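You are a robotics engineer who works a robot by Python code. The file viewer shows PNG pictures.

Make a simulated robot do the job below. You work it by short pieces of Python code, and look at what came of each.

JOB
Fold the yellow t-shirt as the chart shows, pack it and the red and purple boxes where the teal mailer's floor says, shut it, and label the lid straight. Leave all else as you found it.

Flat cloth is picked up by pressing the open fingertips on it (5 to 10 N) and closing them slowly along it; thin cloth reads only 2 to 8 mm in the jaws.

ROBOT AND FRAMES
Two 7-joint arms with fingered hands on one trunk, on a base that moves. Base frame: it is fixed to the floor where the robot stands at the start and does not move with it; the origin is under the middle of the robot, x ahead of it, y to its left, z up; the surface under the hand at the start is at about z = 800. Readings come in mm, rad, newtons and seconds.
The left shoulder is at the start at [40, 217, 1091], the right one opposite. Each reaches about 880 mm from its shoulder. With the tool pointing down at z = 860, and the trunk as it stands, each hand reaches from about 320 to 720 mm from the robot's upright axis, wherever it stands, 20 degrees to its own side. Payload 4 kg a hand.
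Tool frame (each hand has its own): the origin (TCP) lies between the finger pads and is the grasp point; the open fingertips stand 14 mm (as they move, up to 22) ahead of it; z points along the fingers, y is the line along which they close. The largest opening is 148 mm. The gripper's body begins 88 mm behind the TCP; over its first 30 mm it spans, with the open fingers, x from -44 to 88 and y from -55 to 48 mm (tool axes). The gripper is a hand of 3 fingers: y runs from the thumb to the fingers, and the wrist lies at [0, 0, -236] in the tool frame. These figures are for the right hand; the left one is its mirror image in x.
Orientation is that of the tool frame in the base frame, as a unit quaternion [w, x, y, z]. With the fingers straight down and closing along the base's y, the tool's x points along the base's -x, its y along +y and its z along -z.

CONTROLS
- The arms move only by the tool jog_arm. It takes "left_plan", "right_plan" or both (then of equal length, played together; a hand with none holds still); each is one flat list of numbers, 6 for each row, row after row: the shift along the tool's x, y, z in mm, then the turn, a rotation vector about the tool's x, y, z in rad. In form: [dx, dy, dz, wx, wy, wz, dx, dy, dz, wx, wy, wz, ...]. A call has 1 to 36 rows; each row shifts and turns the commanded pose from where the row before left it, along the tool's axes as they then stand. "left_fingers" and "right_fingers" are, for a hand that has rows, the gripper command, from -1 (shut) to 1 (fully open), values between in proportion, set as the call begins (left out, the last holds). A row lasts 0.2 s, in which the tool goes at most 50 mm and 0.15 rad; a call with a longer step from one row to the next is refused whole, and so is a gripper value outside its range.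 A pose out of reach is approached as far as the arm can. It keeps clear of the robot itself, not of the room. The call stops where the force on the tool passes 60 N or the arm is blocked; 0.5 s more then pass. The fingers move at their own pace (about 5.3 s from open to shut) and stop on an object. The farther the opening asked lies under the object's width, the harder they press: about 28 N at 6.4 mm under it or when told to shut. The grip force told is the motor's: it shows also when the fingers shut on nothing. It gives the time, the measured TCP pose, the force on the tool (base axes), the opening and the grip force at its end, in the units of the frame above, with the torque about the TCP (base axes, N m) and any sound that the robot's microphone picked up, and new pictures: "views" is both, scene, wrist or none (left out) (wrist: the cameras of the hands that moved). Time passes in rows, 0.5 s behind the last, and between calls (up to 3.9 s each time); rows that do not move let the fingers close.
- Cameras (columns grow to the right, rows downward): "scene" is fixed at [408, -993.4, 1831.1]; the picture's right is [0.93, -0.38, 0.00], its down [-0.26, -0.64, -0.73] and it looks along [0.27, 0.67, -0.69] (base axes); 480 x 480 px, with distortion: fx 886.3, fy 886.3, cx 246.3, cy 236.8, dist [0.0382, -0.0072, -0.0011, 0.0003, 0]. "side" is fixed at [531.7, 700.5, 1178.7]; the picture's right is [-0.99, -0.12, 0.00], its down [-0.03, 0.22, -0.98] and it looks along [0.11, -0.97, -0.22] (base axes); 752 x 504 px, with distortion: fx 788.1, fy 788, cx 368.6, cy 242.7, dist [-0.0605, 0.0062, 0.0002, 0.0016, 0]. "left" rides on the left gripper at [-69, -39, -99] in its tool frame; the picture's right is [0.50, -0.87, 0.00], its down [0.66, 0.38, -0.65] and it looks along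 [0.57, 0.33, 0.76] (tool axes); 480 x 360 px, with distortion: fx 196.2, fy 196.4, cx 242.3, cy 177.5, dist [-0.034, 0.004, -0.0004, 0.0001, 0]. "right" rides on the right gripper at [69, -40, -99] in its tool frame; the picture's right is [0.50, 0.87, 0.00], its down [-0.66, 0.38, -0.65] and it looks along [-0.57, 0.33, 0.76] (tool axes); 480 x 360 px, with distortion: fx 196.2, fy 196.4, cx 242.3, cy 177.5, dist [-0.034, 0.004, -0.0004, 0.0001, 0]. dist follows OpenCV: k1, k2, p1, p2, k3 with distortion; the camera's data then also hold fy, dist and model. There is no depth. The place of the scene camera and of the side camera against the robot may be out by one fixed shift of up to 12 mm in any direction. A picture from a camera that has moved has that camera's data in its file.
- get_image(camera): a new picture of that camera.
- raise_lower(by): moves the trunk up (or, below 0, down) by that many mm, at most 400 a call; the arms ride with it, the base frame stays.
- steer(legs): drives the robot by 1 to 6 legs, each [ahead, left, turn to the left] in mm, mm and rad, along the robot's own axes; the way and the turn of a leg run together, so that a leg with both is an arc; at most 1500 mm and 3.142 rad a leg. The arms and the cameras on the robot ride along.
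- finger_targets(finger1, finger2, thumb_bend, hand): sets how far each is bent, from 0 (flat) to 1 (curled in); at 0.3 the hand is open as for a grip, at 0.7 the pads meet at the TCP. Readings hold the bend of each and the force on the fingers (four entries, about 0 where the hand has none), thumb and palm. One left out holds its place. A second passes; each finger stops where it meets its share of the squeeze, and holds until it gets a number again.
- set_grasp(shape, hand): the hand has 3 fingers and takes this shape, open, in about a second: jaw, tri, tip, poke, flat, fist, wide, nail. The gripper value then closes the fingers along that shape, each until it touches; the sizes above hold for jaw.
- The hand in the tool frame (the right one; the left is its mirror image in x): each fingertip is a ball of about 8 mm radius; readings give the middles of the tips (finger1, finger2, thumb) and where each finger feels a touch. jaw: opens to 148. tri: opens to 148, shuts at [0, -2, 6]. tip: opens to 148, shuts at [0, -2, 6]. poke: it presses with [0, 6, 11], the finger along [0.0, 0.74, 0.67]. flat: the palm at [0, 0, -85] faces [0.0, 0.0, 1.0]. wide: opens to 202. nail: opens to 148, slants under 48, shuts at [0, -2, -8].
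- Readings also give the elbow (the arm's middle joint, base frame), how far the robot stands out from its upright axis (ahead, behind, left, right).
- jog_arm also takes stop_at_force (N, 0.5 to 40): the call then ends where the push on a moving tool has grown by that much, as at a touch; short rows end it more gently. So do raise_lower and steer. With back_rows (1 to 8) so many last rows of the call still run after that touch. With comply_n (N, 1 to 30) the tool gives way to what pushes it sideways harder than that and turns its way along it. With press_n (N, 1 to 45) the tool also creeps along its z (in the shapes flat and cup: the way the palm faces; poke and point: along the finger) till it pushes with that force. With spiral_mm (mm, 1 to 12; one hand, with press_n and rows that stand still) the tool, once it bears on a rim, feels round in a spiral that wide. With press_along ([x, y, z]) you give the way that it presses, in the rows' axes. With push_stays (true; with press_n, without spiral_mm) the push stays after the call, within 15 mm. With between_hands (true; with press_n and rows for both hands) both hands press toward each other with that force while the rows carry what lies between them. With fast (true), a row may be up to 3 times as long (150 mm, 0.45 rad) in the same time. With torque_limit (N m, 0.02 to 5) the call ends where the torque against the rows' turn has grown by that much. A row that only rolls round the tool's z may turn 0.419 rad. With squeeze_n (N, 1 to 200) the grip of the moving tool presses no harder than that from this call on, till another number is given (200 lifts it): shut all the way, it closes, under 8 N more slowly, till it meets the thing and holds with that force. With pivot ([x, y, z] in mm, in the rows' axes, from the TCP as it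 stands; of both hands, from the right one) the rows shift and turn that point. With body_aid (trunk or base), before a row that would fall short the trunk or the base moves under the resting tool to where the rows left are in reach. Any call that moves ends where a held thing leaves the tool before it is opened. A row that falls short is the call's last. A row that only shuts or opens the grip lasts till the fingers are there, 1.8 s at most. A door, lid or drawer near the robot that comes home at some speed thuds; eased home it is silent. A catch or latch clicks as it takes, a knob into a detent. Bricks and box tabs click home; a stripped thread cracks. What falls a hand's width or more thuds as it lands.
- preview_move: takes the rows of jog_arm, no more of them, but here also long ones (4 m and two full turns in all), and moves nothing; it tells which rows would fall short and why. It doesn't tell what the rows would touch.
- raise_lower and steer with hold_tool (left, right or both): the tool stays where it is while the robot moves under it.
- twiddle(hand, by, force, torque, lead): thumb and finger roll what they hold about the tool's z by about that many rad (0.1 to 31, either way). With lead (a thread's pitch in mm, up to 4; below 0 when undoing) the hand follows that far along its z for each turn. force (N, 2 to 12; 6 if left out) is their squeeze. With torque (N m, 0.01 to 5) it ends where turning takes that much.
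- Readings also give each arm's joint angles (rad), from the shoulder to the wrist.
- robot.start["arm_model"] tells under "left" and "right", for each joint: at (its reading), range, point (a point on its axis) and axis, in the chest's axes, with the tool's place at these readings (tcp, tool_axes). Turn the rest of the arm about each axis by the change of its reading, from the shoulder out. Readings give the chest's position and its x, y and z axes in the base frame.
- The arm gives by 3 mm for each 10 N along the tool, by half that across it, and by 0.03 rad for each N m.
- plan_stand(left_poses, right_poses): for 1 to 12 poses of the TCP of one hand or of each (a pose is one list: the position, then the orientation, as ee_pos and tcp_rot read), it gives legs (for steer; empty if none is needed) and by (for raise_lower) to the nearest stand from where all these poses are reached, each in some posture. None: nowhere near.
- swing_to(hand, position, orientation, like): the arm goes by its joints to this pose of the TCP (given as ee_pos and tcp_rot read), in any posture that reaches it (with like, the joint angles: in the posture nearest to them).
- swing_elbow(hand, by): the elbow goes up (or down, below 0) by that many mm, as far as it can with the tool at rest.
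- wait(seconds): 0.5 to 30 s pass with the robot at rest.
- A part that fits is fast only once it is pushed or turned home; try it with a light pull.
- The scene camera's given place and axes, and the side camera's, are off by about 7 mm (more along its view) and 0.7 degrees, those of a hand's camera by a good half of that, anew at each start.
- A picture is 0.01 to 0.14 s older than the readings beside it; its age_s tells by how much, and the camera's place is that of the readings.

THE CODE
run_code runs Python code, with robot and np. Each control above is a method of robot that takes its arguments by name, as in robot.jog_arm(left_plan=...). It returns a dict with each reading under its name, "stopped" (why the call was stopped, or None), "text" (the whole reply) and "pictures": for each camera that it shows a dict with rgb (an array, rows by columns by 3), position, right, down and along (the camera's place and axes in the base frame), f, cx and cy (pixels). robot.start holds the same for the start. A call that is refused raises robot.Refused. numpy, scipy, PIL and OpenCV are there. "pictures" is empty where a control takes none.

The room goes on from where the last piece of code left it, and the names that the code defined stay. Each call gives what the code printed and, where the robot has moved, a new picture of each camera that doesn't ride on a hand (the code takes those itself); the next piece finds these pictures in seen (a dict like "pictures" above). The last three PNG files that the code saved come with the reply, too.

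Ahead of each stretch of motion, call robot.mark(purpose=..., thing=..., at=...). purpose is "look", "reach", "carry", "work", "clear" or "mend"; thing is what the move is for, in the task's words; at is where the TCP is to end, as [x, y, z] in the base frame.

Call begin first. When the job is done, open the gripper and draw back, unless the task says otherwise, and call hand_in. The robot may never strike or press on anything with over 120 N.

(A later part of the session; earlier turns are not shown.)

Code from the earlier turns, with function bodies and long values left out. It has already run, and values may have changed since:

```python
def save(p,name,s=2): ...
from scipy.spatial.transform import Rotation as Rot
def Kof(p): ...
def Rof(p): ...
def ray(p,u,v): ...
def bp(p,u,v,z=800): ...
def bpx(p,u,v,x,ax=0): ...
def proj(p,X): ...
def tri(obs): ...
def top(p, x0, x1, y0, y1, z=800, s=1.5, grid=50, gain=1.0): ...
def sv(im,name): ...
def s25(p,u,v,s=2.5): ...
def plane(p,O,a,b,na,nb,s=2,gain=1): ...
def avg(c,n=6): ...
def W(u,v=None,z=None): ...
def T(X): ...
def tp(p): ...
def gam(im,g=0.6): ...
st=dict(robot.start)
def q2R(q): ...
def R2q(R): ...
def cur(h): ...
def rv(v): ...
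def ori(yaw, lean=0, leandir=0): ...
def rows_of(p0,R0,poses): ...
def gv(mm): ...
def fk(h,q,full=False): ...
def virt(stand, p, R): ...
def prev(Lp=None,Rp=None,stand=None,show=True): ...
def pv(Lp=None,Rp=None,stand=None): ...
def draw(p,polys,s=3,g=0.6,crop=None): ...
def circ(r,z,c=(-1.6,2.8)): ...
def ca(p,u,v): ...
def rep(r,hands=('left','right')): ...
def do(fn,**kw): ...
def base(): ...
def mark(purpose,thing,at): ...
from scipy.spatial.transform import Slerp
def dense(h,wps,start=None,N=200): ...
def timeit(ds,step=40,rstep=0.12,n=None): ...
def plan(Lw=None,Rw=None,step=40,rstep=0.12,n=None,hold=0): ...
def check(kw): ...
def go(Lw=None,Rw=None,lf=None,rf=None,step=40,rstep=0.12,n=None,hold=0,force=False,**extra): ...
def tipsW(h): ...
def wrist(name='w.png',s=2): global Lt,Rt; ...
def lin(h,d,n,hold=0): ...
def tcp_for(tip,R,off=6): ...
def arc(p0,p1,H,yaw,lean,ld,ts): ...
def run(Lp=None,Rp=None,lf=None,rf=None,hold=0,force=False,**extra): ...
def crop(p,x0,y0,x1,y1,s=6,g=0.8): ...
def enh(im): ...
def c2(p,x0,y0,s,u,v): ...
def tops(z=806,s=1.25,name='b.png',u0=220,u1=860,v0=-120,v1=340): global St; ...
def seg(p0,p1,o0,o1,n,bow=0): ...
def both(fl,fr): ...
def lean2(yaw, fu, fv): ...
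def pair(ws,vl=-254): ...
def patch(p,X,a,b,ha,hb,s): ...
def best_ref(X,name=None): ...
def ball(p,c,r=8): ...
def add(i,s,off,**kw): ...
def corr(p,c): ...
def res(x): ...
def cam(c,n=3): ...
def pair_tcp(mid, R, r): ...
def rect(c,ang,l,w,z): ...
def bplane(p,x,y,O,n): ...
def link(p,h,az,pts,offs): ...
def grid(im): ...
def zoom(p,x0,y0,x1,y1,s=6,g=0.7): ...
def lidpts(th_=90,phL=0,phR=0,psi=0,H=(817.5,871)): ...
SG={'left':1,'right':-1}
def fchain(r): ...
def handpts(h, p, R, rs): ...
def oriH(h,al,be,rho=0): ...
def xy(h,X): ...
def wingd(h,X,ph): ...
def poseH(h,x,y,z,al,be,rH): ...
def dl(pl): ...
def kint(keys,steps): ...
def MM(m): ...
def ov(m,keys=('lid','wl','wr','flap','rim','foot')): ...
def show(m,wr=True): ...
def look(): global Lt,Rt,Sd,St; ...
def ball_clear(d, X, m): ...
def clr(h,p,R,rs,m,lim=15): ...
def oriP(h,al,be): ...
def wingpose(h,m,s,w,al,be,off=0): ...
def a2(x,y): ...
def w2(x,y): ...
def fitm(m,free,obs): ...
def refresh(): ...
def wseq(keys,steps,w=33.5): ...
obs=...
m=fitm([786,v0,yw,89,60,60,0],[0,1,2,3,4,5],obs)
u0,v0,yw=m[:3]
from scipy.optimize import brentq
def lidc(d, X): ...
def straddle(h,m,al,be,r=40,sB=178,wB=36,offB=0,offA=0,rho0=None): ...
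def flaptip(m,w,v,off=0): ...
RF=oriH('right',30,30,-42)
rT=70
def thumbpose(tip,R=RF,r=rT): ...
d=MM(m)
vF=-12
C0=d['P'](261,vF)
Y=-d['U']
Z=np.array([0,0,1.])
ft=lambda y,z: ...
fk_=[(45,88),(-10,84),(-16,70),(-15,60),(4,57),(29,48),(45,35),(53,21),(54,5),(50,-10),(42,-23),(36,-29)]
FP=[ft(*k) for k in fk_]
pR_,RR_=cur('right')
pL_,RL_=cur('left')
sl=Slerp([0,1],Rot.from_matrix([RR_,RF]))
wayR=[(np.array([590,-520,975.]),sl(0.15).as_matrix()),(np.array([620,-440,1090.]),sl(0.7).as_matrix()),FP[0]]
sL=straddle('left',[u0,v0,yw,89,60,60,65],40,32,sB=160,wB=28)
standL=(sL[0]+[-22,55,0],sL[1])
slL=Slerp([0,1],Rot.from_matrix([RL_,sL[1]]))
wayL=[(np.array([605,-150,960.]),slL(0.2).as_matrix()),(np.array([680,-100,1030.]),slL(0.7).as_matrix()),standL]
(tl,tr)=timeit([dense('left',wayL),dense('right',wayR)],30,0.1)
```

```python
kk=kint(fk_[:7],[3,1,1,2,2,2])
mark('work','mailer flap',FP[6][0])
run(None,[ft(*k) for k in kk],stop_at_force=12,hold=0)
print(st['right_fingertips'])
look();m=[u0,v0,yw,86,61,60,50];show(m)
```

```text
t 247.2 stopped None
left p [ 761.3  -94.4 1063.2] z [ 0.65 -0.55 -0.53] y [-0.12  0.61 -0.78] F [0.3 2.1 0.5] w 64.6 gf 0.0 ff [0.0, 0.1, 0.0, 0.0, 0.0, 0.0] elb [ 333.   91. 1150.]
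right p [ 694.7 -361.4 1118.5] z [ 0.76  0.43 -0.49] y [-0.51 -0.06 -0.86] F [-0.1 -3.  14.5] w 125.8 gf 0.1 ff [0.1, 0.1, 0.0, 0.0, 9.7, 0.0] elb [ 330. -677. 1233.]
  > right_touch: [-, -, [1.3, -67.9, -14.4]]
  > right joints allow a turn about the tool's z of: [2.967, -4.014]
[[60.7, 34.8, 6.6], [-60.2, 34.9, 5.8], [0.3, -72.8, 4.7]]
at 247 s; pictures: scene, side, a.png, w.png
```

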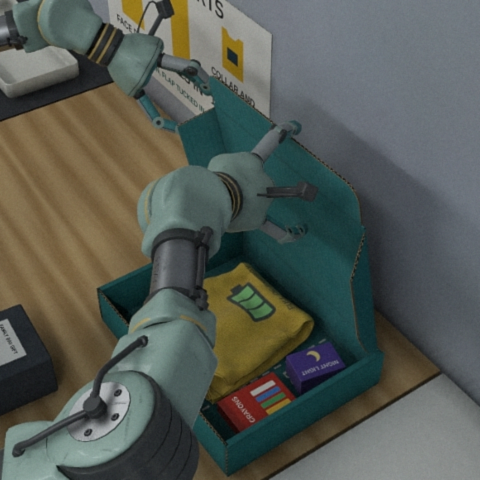

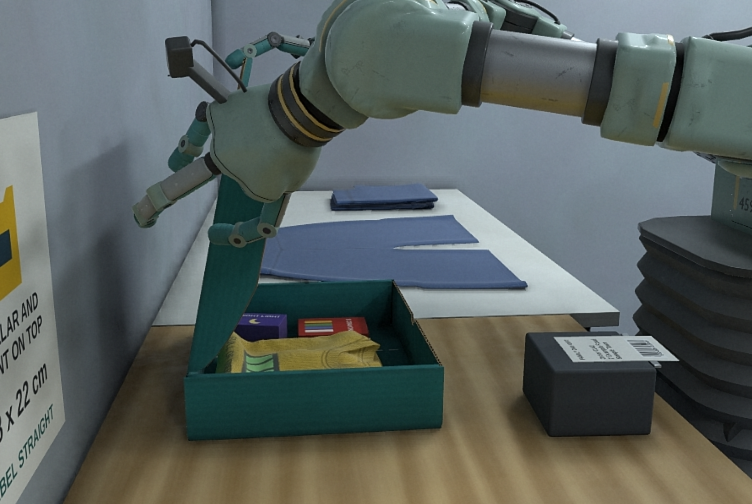

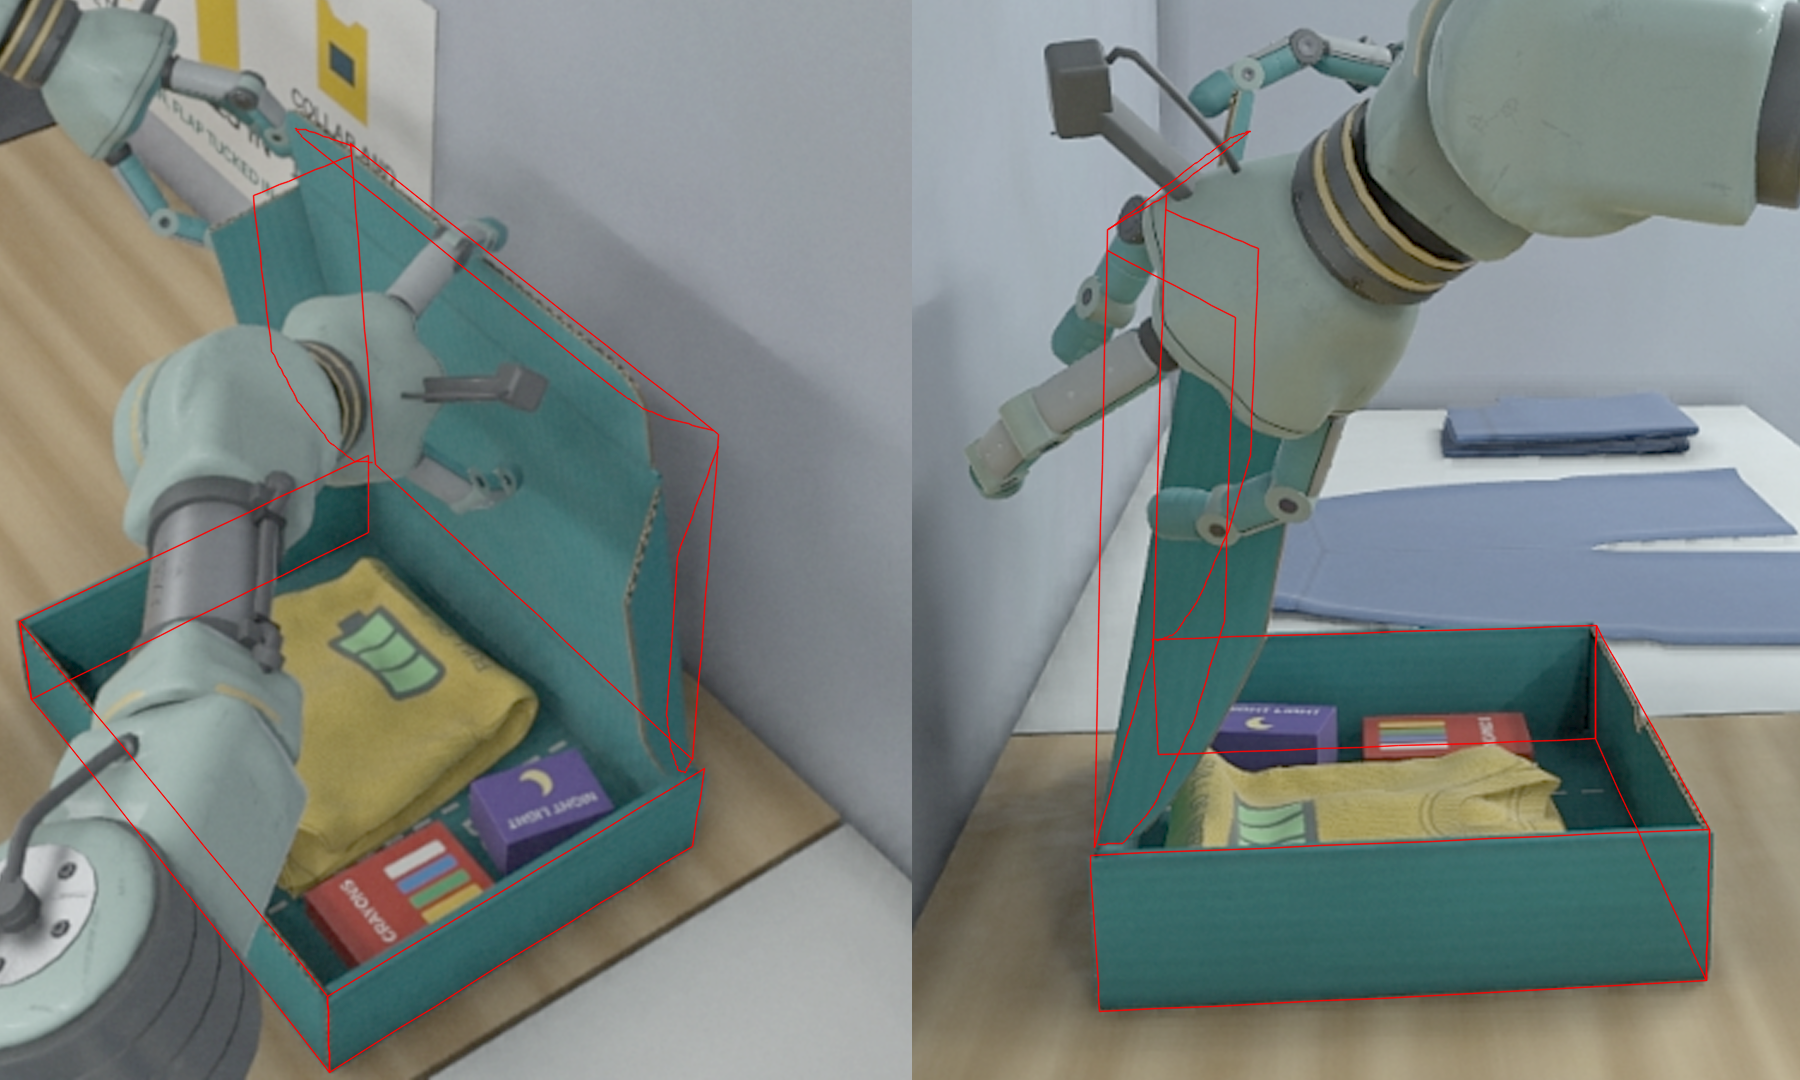

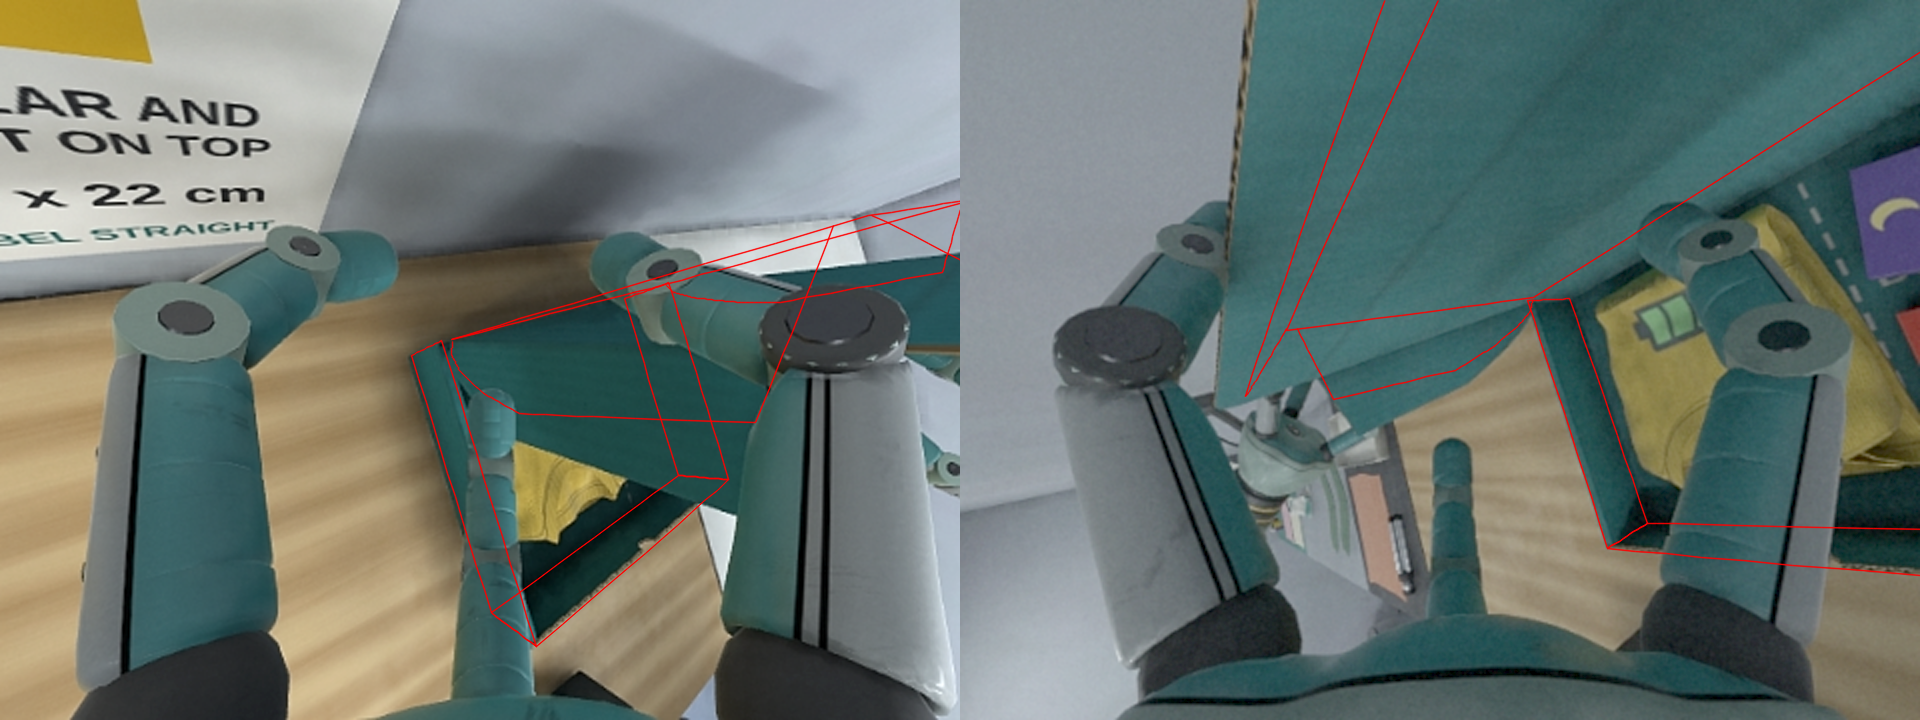

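```python
obs=[(('wl',5),a2(212,230)),(('wr',5),a2(628,603)),(('lid',2),a2(660,474)),(('flap',1),a2(288,135))]
m=fitm([u0,v0,yw,78,61,60,3],[3],obs[:3])
pR_,RR_=cur('right');K=np.array([0,-62.5,-15.]);Kw=pR_+RR_@K
d=MM(m);print('contact',Kw.round(1),'lid coords',lidc(d,Kw).round(1),clr('right',pR_,RR_,(70,70,72),m,25))
def edgept(m,v): 
    d=MM(m);ps=np.radians(m[6]);return d['P'](261+60*np.cos(ps),v,60*np.sin(ps))
vK=lidc(d,Kw)[1]
for th_,ps,al,be,rho in[(79,8,30,28,-39),(81,18,31,25,-36),(83,30,31,22,-33),(85,45,32,20,-30),(85.5,60,32,20,-30),(86,75,32,20,-30)]:
    mm=[u0,v0,yw,th_,61,60,ps];R=oriH('right',al,be,rho);p=edgept(mm,vK)-R@K
    print(th_,ps,p.round(),(edgept(mm,vK)-Kw).round(),clr('right',p,R,(70,70,70),mm,25))
```

```text
[786.8, -341.0, 1.6, 77.9, 61, 60, 3] [-2.   0.  -1.2 -1.1  0.8 -1.6]
contact [ 715.3 -364.  1179.3] lid coords [316.1 -21.    5.9]  th-flap:-6@9
79 8 [ 700. -363. 1123.] [3. 0. 5.]  f1-lid:23@0 th-flap:-2@8
81 18 [ 705. -365. 1120.] [4. 0. 3.]  f1-lid:21@0 th-flap:-3@8 body-flap:24@0
83 30 [ 710. -366. 1115.] [ 4.  0. -1.]  f1-lid:20@0 th-flap:-3@8 body-flap:22@0
85 45 [ 713. -368. 1106.] [ 3.  0. -9.]  f1-lid:21@0 th-flap:-3@8 body-flap:19@0
85.5 60 [ 707. -368. 1094.] [ -3.  -0. -22.]  th-flap:-3@8 body-flap:19@0
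86 75 [ 704. -368. 1079.] [ -5.  -0. -36.]  th-flap:-7@0 body-flap:19@0
at 247 s; pictures: none, as the robot has not moved
```

```python
K=np.array([0,-67,-14.5])
def flapset(th_,ps,al,be,gapS=0):
    mm=[u0,v0,yw,th_,61,60,ps];E=edgept(mm,vK);d=MM(mm)
    def pose(rho):
        R=oriH('right',al,be,rho);return E-R@K,R
    f=lambda rho:lidc(d,pose(rho)[0]+pose(rho)[1]@[60.6,35,6])[2]-10.8-gapS
    rho=brentq(f,-60,15);return pose(rho),rho,mm
for th_,ps,al,be,g in[(78,4,30,30,24),(78,4,31,25,5),(79.5,11,32,21,0),(81.5,21,33,17,0),(83,31,34,14,0),(84,42,34,14,5),(84.5,55,34,14,18)]:
    (p,R),rho,mm=flapset(th_,ps,al,be,g)
    print(th_,ps,round(rho),p.round(),(edgept(mm,vK)-(pR_+RR_@K)).round(),'S',lidc(MM(mm),p+R@[60.6,35,6]).round(),clr('right',p,R,(70,70,70),mm,25))
pv(None,[flapset(*k)[0] for k in[(78,4,31,25,5),(79.5,11,32,21,0),(81.5,21,33,17,0),(83,31,34,14,0),(84,42,34,14,5),(84.5,55,34,14,18)]])
```

```text
78 4 -37 [ 695. -367. 1120.] [-1. -0.  2.] S [221. -81.  35.]  f1-lid:24@0 th-flap:-7@8
78 4 -29 [ 704. -373. 1118.] [-1. -0.  2.] S [221. -87.  16.]  f1-lid:5@0 th-flap:-7@8 body-flap:23@0
79.5 11 -27 [ 711. -372. 1116.] [-0. -0.  1.] S [218. -86.  11.]  f1-lid:-0@0 th-flap:-7@8 body-flap:20@0
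81.5 21 -27 [ 716. -369. 1114.] [ 1. -0. -1.] S [213. -81.  11.]  f1-lid:-0@0 th-flap:-7@8 body-flap:17@0
83 31 -26 [ 719. -369. 1109.] [ 1. -0. -5.] S [209. -79.  11.]  f1-lid:-0@0 th-flap:-7@8 body-flap:14@0
84 42 -25 [ 717. -370. 1103.] [ -2.  -0. -12.] S [205. -82.  16.]  f1-lid:5@0 th-flap:-7@8 body-flap:13@0
84.5 55 -28 [ 709. -367. 1092.] [ -8.  -1. -22.] S [191. -77.  29.]  f1-lid:18@0 th-flap:-7@8 body-flap:14@0
['every row is in reach']
at 247 s; pictures: scene, side
```

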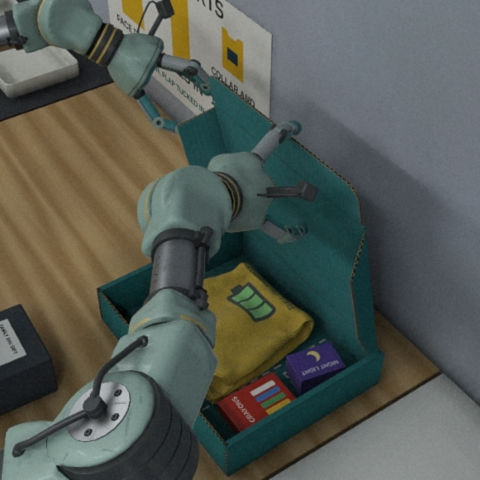

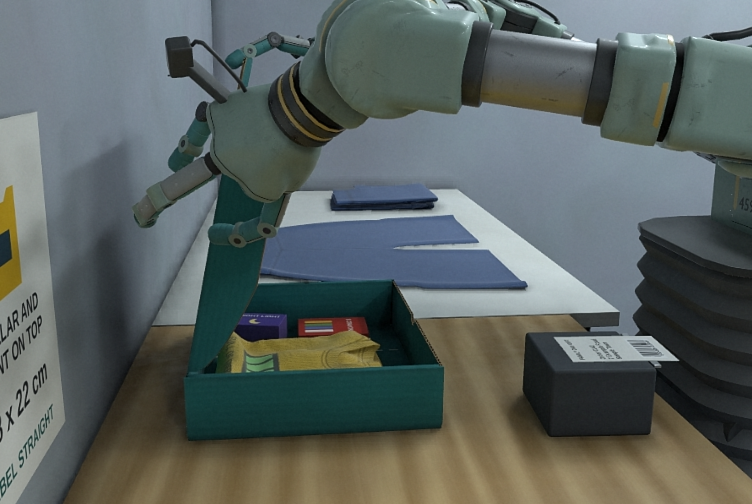

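```python
ks=[(78,4,30,30,29),(78,4,30.5,27,15),(78,4,31,25,5),(79.5,11,32,21,0),(81.5,21,33,17,0),(83,31,34,14,0),(84,42,34,14,4)]
FP2=[flapset(*k)[0] for k in ks[1:]]
FP2=[(p+[0,0,-1],R) for p,R in FP2]
run(None,FP2,stop_at_force=10)
print(st['right_fingertips'],st['right_joint angles'])
look();m=[u0,v0,yw,84,61,60,45];show(m)
```

```text
t 249.5 stopped None
left p [ 761.6  -94.8 1063.3] z [ 0.65 -0.55 -0.53] y [-0.12  0.61 -0.78] F [0.2 1.4 0.2] w 64.6 gf 0.1 ff [0.0, 0.0, 0.0, 0.1, 0.1, 0.0] elb [ 334.   91. 1150.]
right p [ 717.3 -370.5 1102.6] z [ 0.8   0.55 -0.24] y [-0.14 -0.22 -0.97] F [-0.2 -3.7 15.5] w 123.8 gf 0.1 ff [0.1, 0.1, 0.0, 0.0, 11.1, 0.0] elb [ 339. -709. 1165.]
  > right_touch: [-, -, [-2.7, -65.4, -12.2]]
  > right joints allow a turn about the tool's z of: [3.491, -4.538]
[[60.9, 34.6, 6.6], [-60.2, 34.9, 5.8], [-0.2, -70.6, 6.3]] [1.82, 0.585, -1.749, 1.552, -2.485, 0.466, 0.836]
at 250 s; pictures: scene, side, a.png, w.png
```

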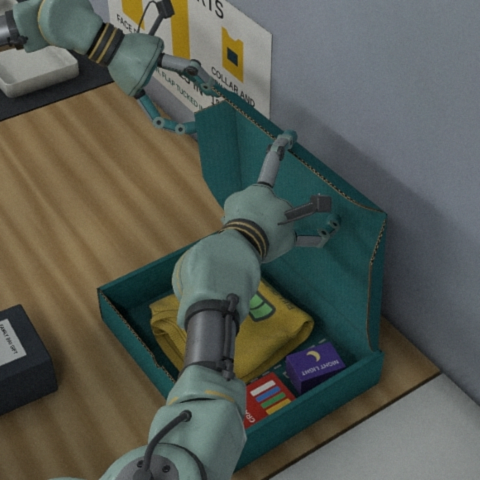

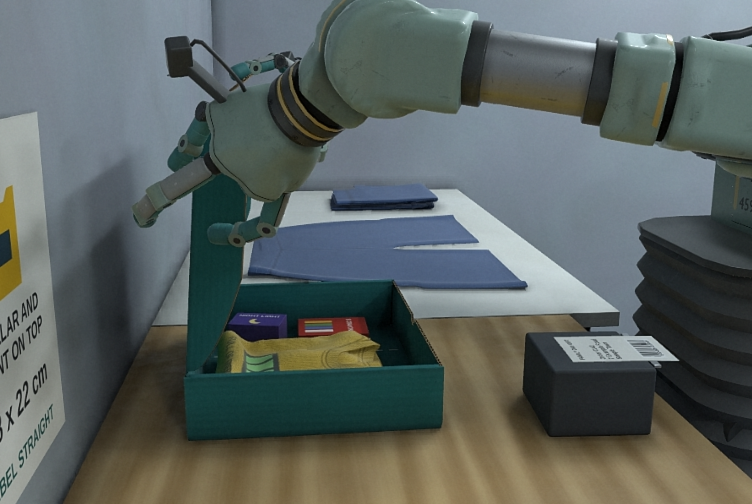

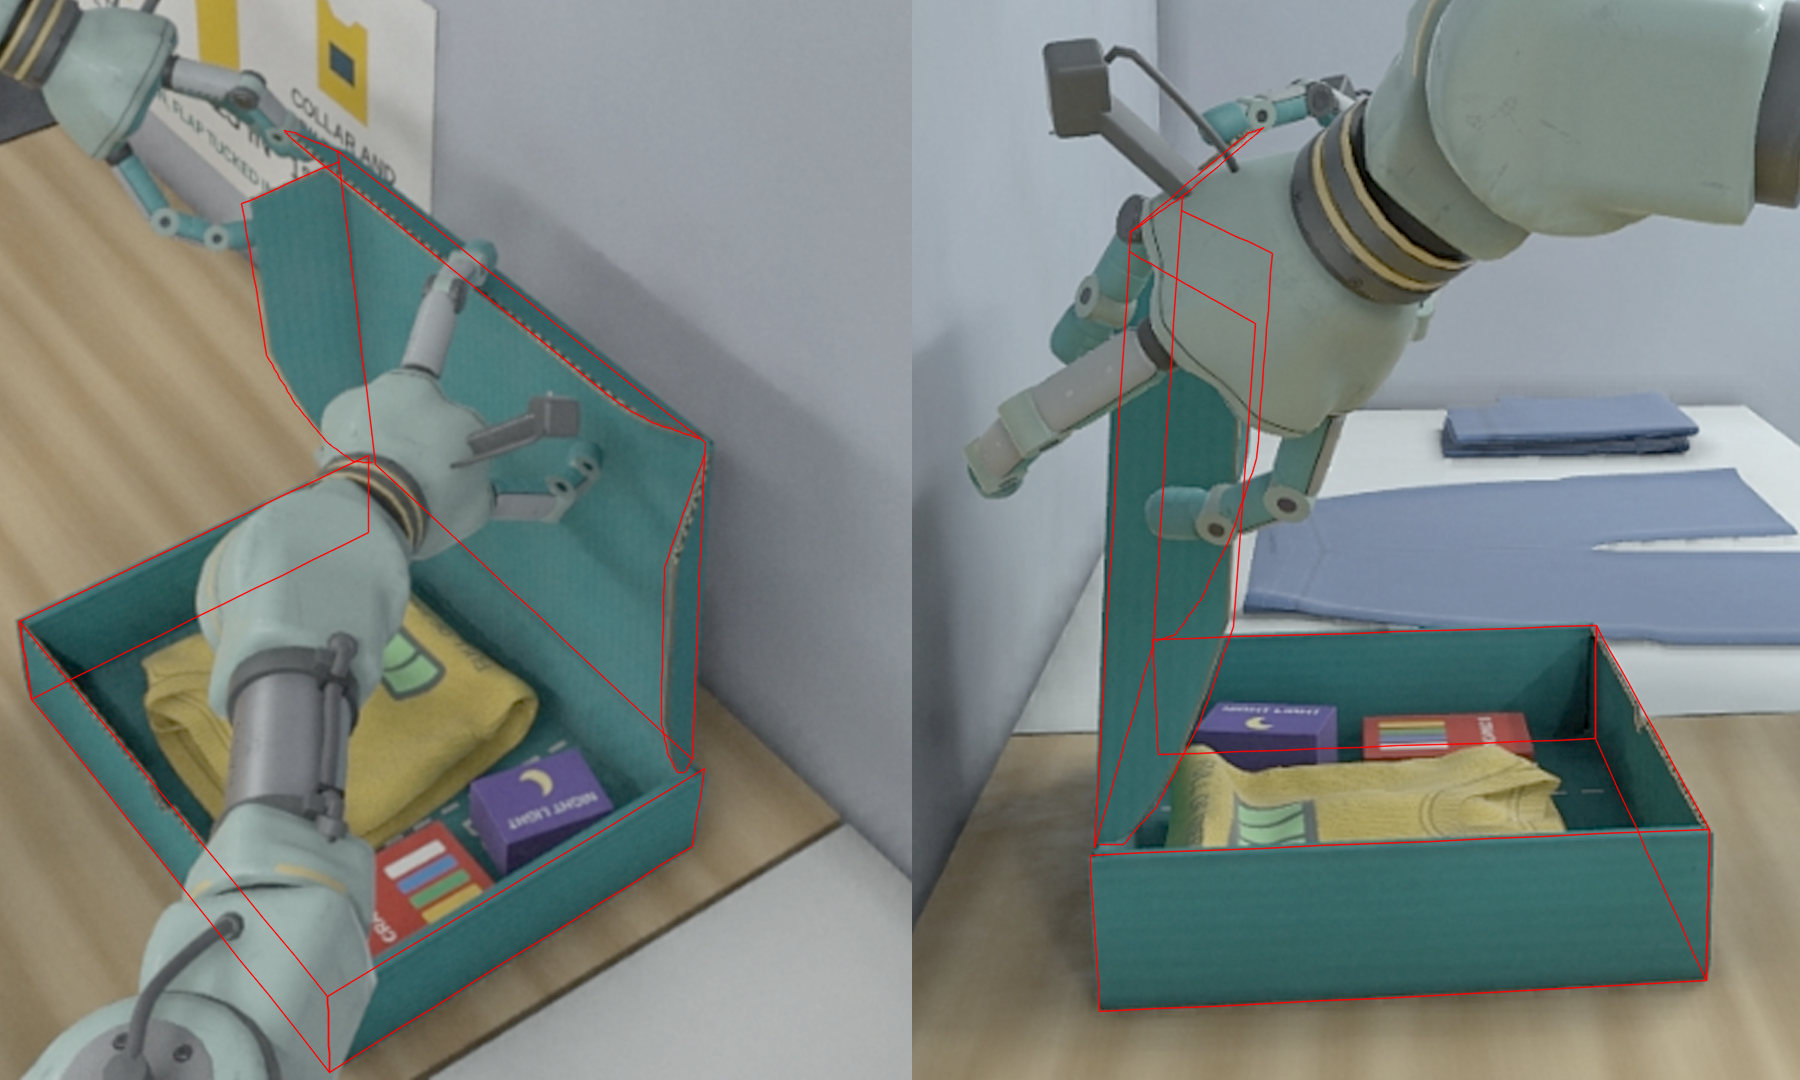

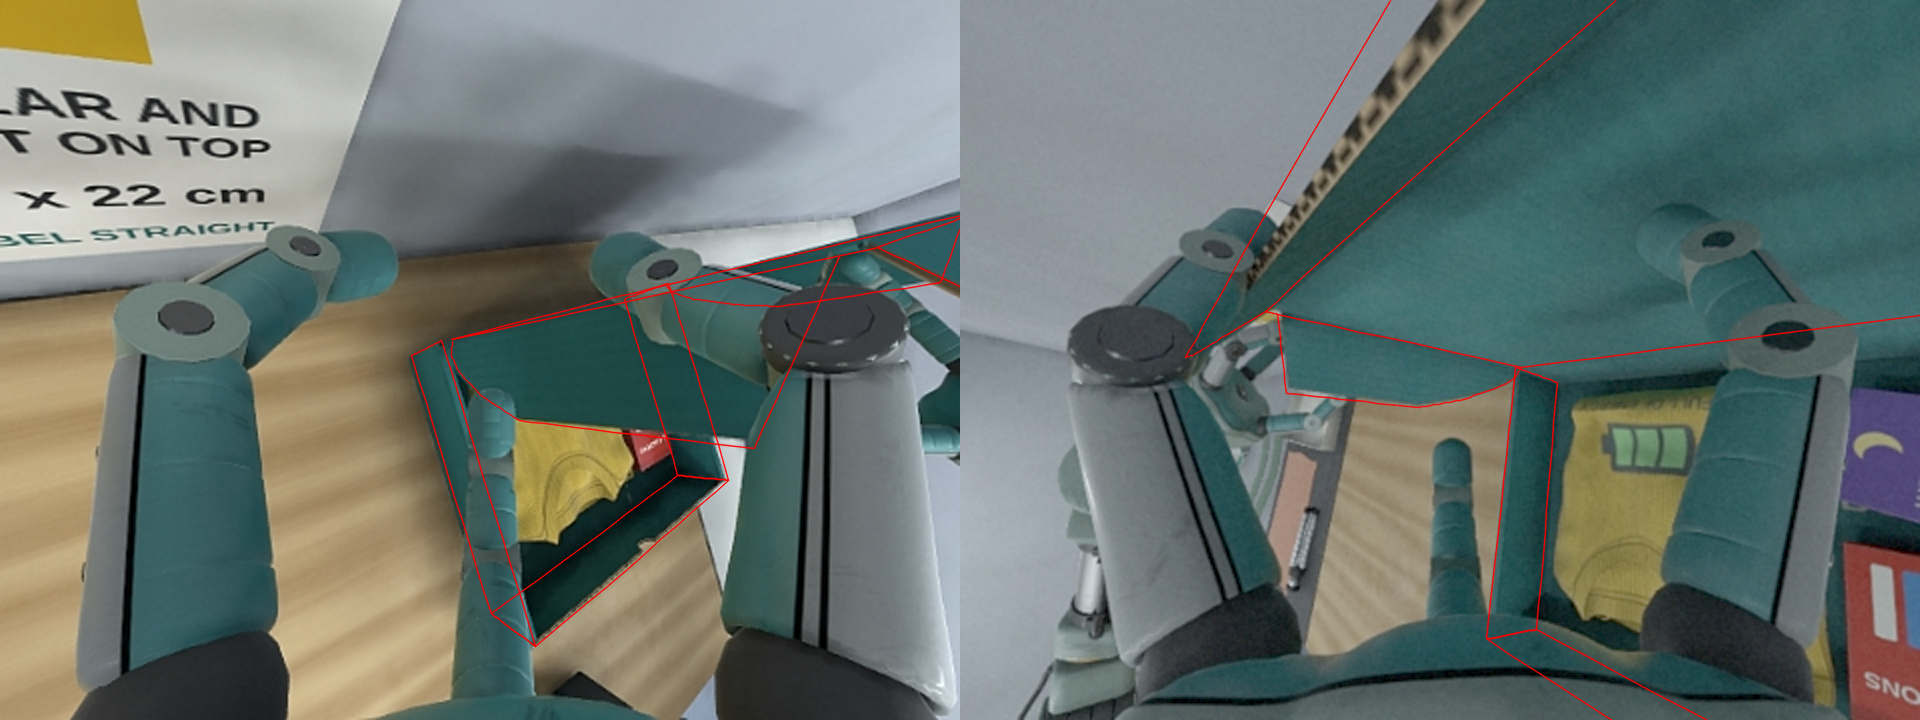

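```python
pR_,RR_=cur('right');tipT=pR_+RR_@[0,-70.5,6.3]
m=[u0,v0,yw,84.7,61,60,48];d=MM(m);L=lidc(d,tipT);print(L.round(1));vT=L[1]
def fpose(th_,ps,w,al,be,rho,off=0):
    mm=[u0,v0,yw,th_,61,60,ps];return thumbpose(flaptip(mm,w,vT,off),oriH('right',al,be,rho),70.5),mm
ks=[(85,62,42,34,15,-26,1.5),(85.5,76,42,34,17,-28,0),(86,90,41,34,19,-30,0),(86.5,105,39,34,21,-32,0),(87,120,37,34,22,-34,0)]
for k in ks:
    (p,R),mm=fpose(*k);print(k[:2],(p-pR_).round(),clr('right',p,R,(70,70,70),mm,30))
pv(None,[fpose(*k)[0] for k in ks])
```

```text
[301.4  -9.2  26.8]
(85, 62) [ -4.   1. -10.]  f1-lid:15@0 th-flap:0@9 body-flap:12@0
(85.5, 76) [-11.   2. -19.]  f1-lid:26@0 th-flap:-0@0 body-flap:16@0
(86, 90) [-14.   3. -27.]  th-flap:-0@0 body-flap:21@0
(86.5, 105) [-14.   4. -36.]  th-lid:30@0 th-flap:-0@0 body-flap:27@0
(87, 120) [-10.   5. -44.]  th-lid:27@0 th-flap:-0@0
['every row is in reach']
at 250 s; pictures: scene, side
```

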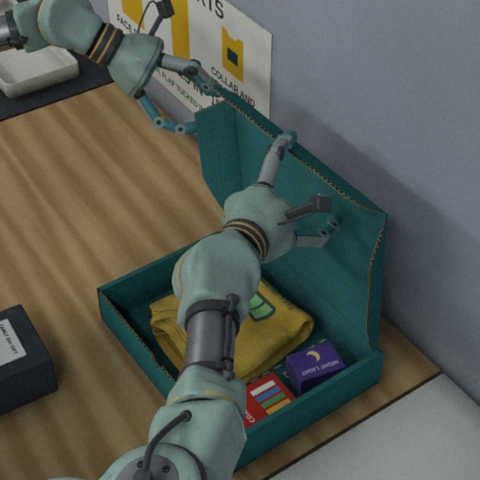

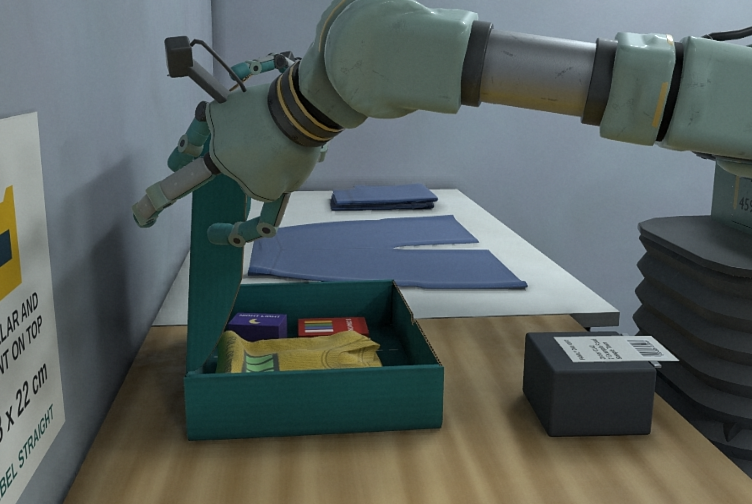

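```python
ks=[(85,62,46,34,15,-26,2),(85.5,76,46,34,17,-28,0),(86,90,45,34,19,-30,0),(86.5,105,43.5,34,21,-32,0),(87,120,42,34,22,-34,0)]
mark('work','mailer flap',fpose(*ks[-1])[0][0])
run(None,[fpose(*k)[0] for k in ks],stop_at_force=10,hold=2)
print(st['right_fingertips'],st['right_joint angles'],T(st['right_mean force']))
look();m=[u0,v0,yw,87,61,60,120];show(m)
```

```text
t 253.2 stopped None
left p [ 761.7  -94.7 1063.4] z [ 0.65 -0.55 -0.53] y [-0.12  0.61 -0.78] F [0.4 2.  0. ] w 64.6 gf 0.1 ff [0.0, 0.0, 0.0, 0.1, 0.0, 0.0] elb [ 333.   91. 1150.]
right p [ 703.5 -366.8 1052.8] z [ 0.77  0.51 -0.37] y [-0.34 -0.15 -0.93] F [ 0.6 -2.9 11.3] w 123.4 gf 0.0 ff [0.0, 0.1, 0.1, 0.1, 6.9, 0.0] elb [ 341. -705. 1160.]
  > left_mean force: [-0.07, 1.72, 0.25]
  > right_mean force: [1.06, -2.92, 11.37]
  > right_touch: [-, -, [2.0, -65.0, 10.2]]
  > right joints allow a turn about the tool's z of: [3.316, -4.887]
[[61.0, 34.6, 5.7], [-60.2, 34.9, 5.8], [-0.2, -69.2, 5.8]] [1.81, 0.576, -1.78, 1.599, -2.409, 0.572, 0.899] [ 0.42973432 -3.07657739 11.37      ]
at 253 s; pictures: scene, side, a.png, w.png
```

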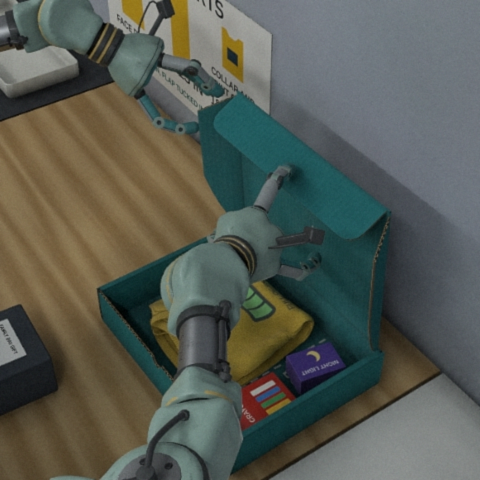

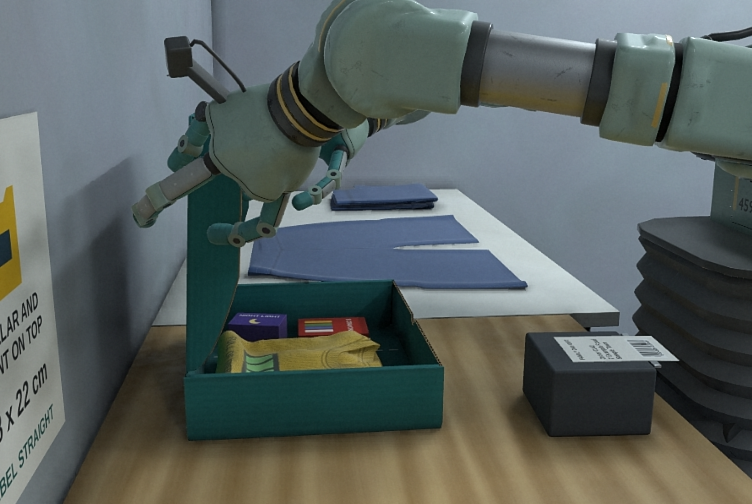

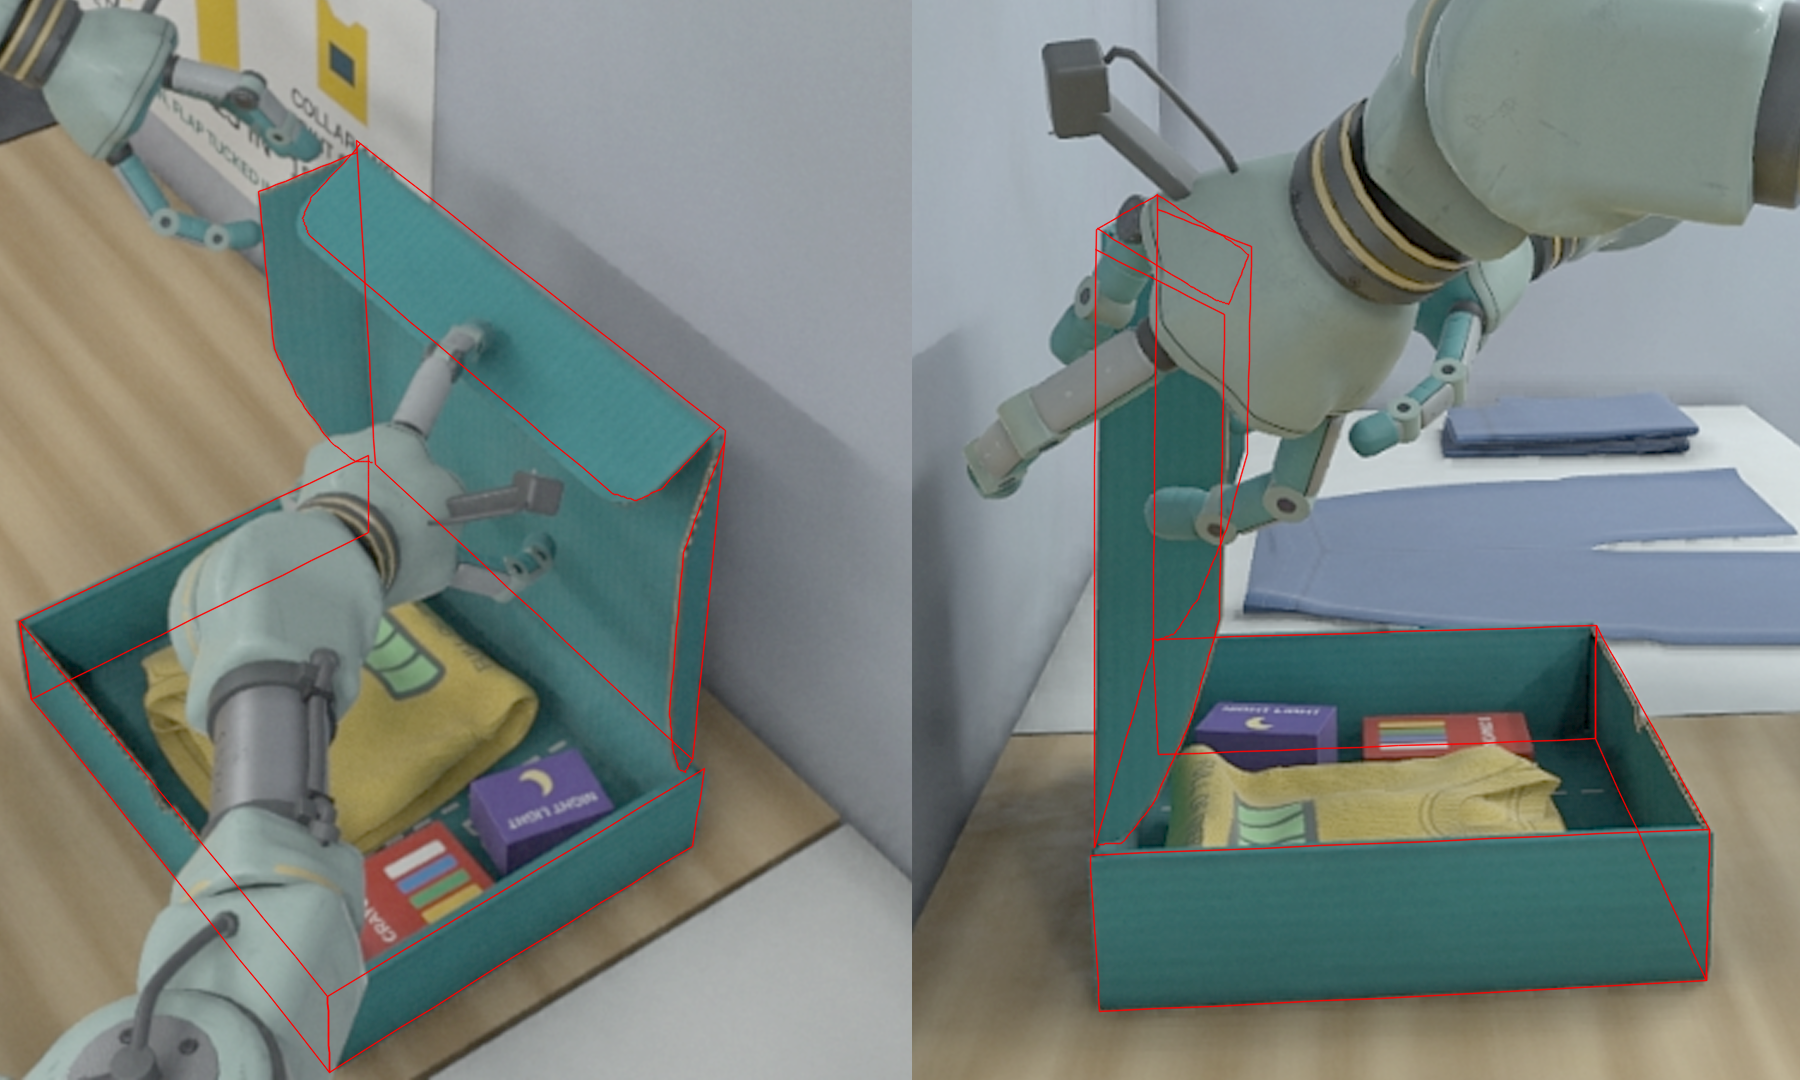

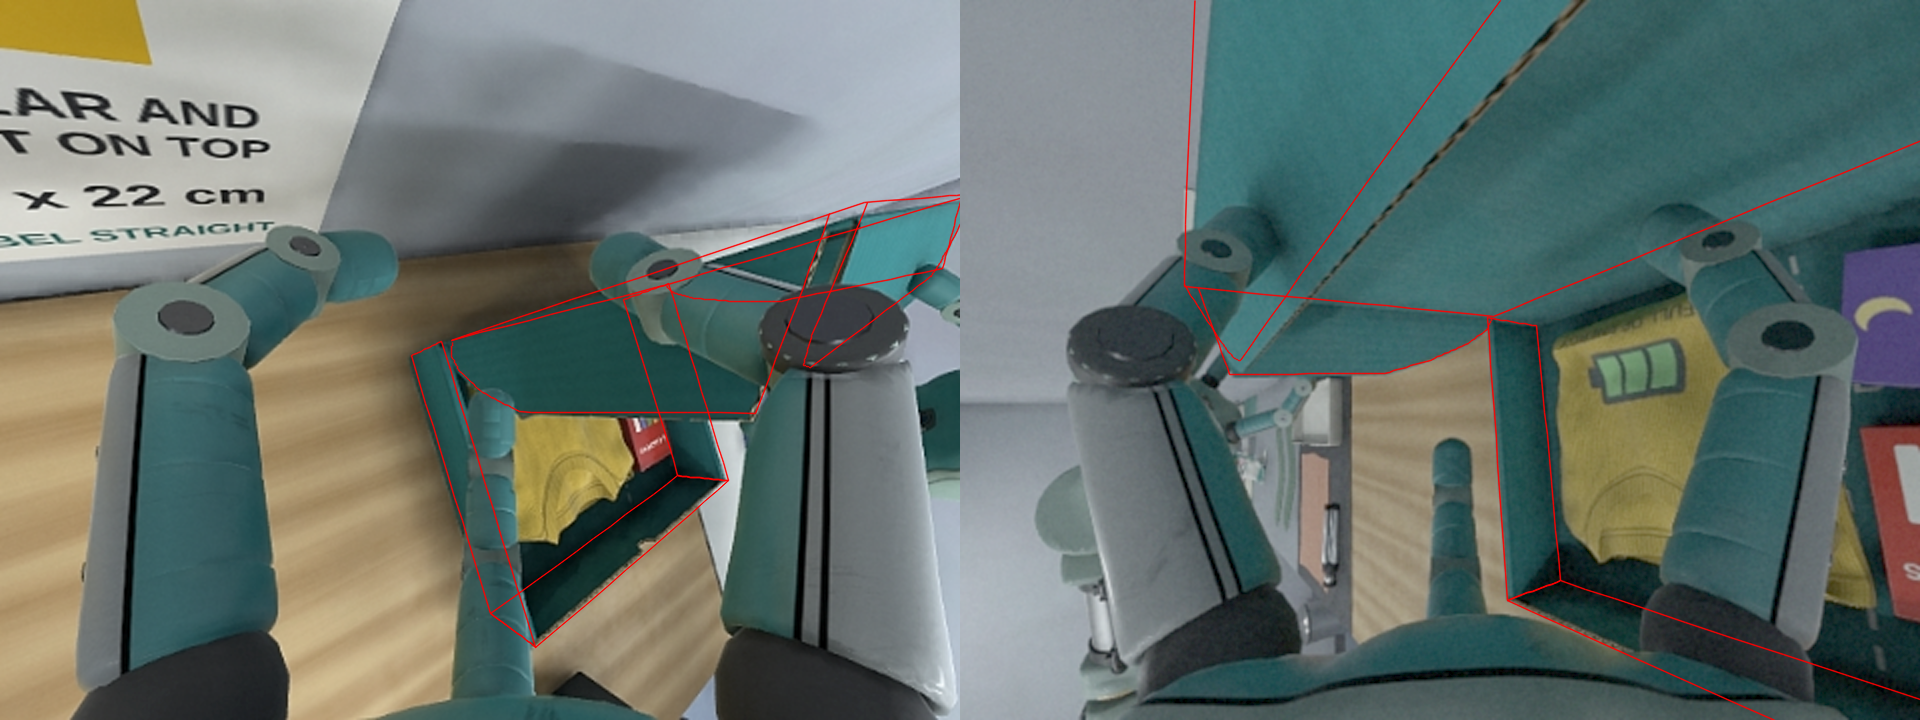

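```python
ks=[(87,110,42,34,22,-33,2),(87.5,90,44,34,21,-32,3),(88,70,45,34,20,-31,5),(88.5,55,47,34,20,-30,14)]
back=[fpose(*k)[0] for k in ks]
sR=straddle('right',[u0,v0,yw,89,60,60,65],40,32,sB=160,wB=28)
standR=(sR[0]+[-26,-62,0],sR[1])
sl=Slerp([0,1],Rot.from_matrix([back[-1][1],sR[1]]))
way=[(back[-1][0]+[-40,-25,8],sl(0.15).as_matrix()),(np.array([660,-500,1100.]),sl(0.6).as_matrix()),(np.array([705,-590,1072.]),sl(0.95).as_matrix()),standR]
tr=timeit([dense('right',way,start=back[-1])],32,0.1)[0]
mm=[u0,v0,yw,88.5,61,60,64]
print([clr('right',p,R,(70,70,70),mm,22) for p,R in back[-1:]+tr])
print([clr('right',p,R,(40,40,40),mm,22) for p,R in tr])
mark('clear','mailer flap',standR[0])
run(None,back+tr[:2])
mark('reach','mailer wings',standR[0])
run(None,tr[2:],rf=64,hold=1)
print(st['right_fingertips'],st['right_joint angles'])
look();m=mm;show(m)
```

```text
[' f1-lid:14@0 th-flap:21@0 body-flap:20@0', ' th-flap:20@0', ' th-flap:18@0', '', '', '', '', '', '', '', ' th-wr:20@0', ' th-wr:13@0', '', '']
[' th-flap:-9@0', ' th-flap:-1@0', ' th-flap:18@0', '', '', '', '', '', '', '', '', '', '']
t 255.0 stopped None
left p [ 762.5  -94.7 1062.9] z [ 0.65 -0.55 -0.53] y [-0.12  0.62 -0.78] F [-0.   1.8  0.4] w 64.6 gf 0.0 ff [0.1, 0.0, 0.1, 0.0, 0.0, 0.1] elb [ 332.   92. 1151.]
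right p [ 703.3 -382.2 1117.6] z [ 0.76  0.53 -0.38] y [-0.29 -0.24 -0.93] F [ 1.9 -3.3  3.7] w 122.4 gf 0.0 ff [0.0, 0.1, 0.1, 0.0, 0.1, 0.1] elb [ 322. -706. 1219.]
  > right joints allow a turn about the tool's z of: [3.491, -4.887]
t 258.0 stopped None
left p [ 762.5  -95.2 1063.2] z [ 0.65 -0.55 -0.53] y [-0.12  0.62 -0.78] F [0.5 1.3 0. ] w 64.6 gf 0.1 ff [0.1, 0.0, 0.1, 0.0, 0.0, 0.0] elb [ 332.   92. 1151.]
right p [ 768.5 -595.5 1062.3] z [ 0.65  0.54 -0.53] y [-0.11 -0.63 -0.77] F [ 1.3 -2.5  2.9] w 64.6 gf 0.1 ff [0.1, 0.1, 0.1, 0.1, 0.1, 0.0] elb [ 333. -724. 1151.]
  > right joints allow a turn about the tool's z of: [4.887, -1.396]
[[33.4, 20.6, 6.8], [-33.8, 19.3, 5.6], [0.3, -40.5, 4.5]] [1.772, 0.634, -1.66, 0.744, -1.117, 1.044, -1.489]
at 258 s; pictures: scene, side, a.png, w.png
```

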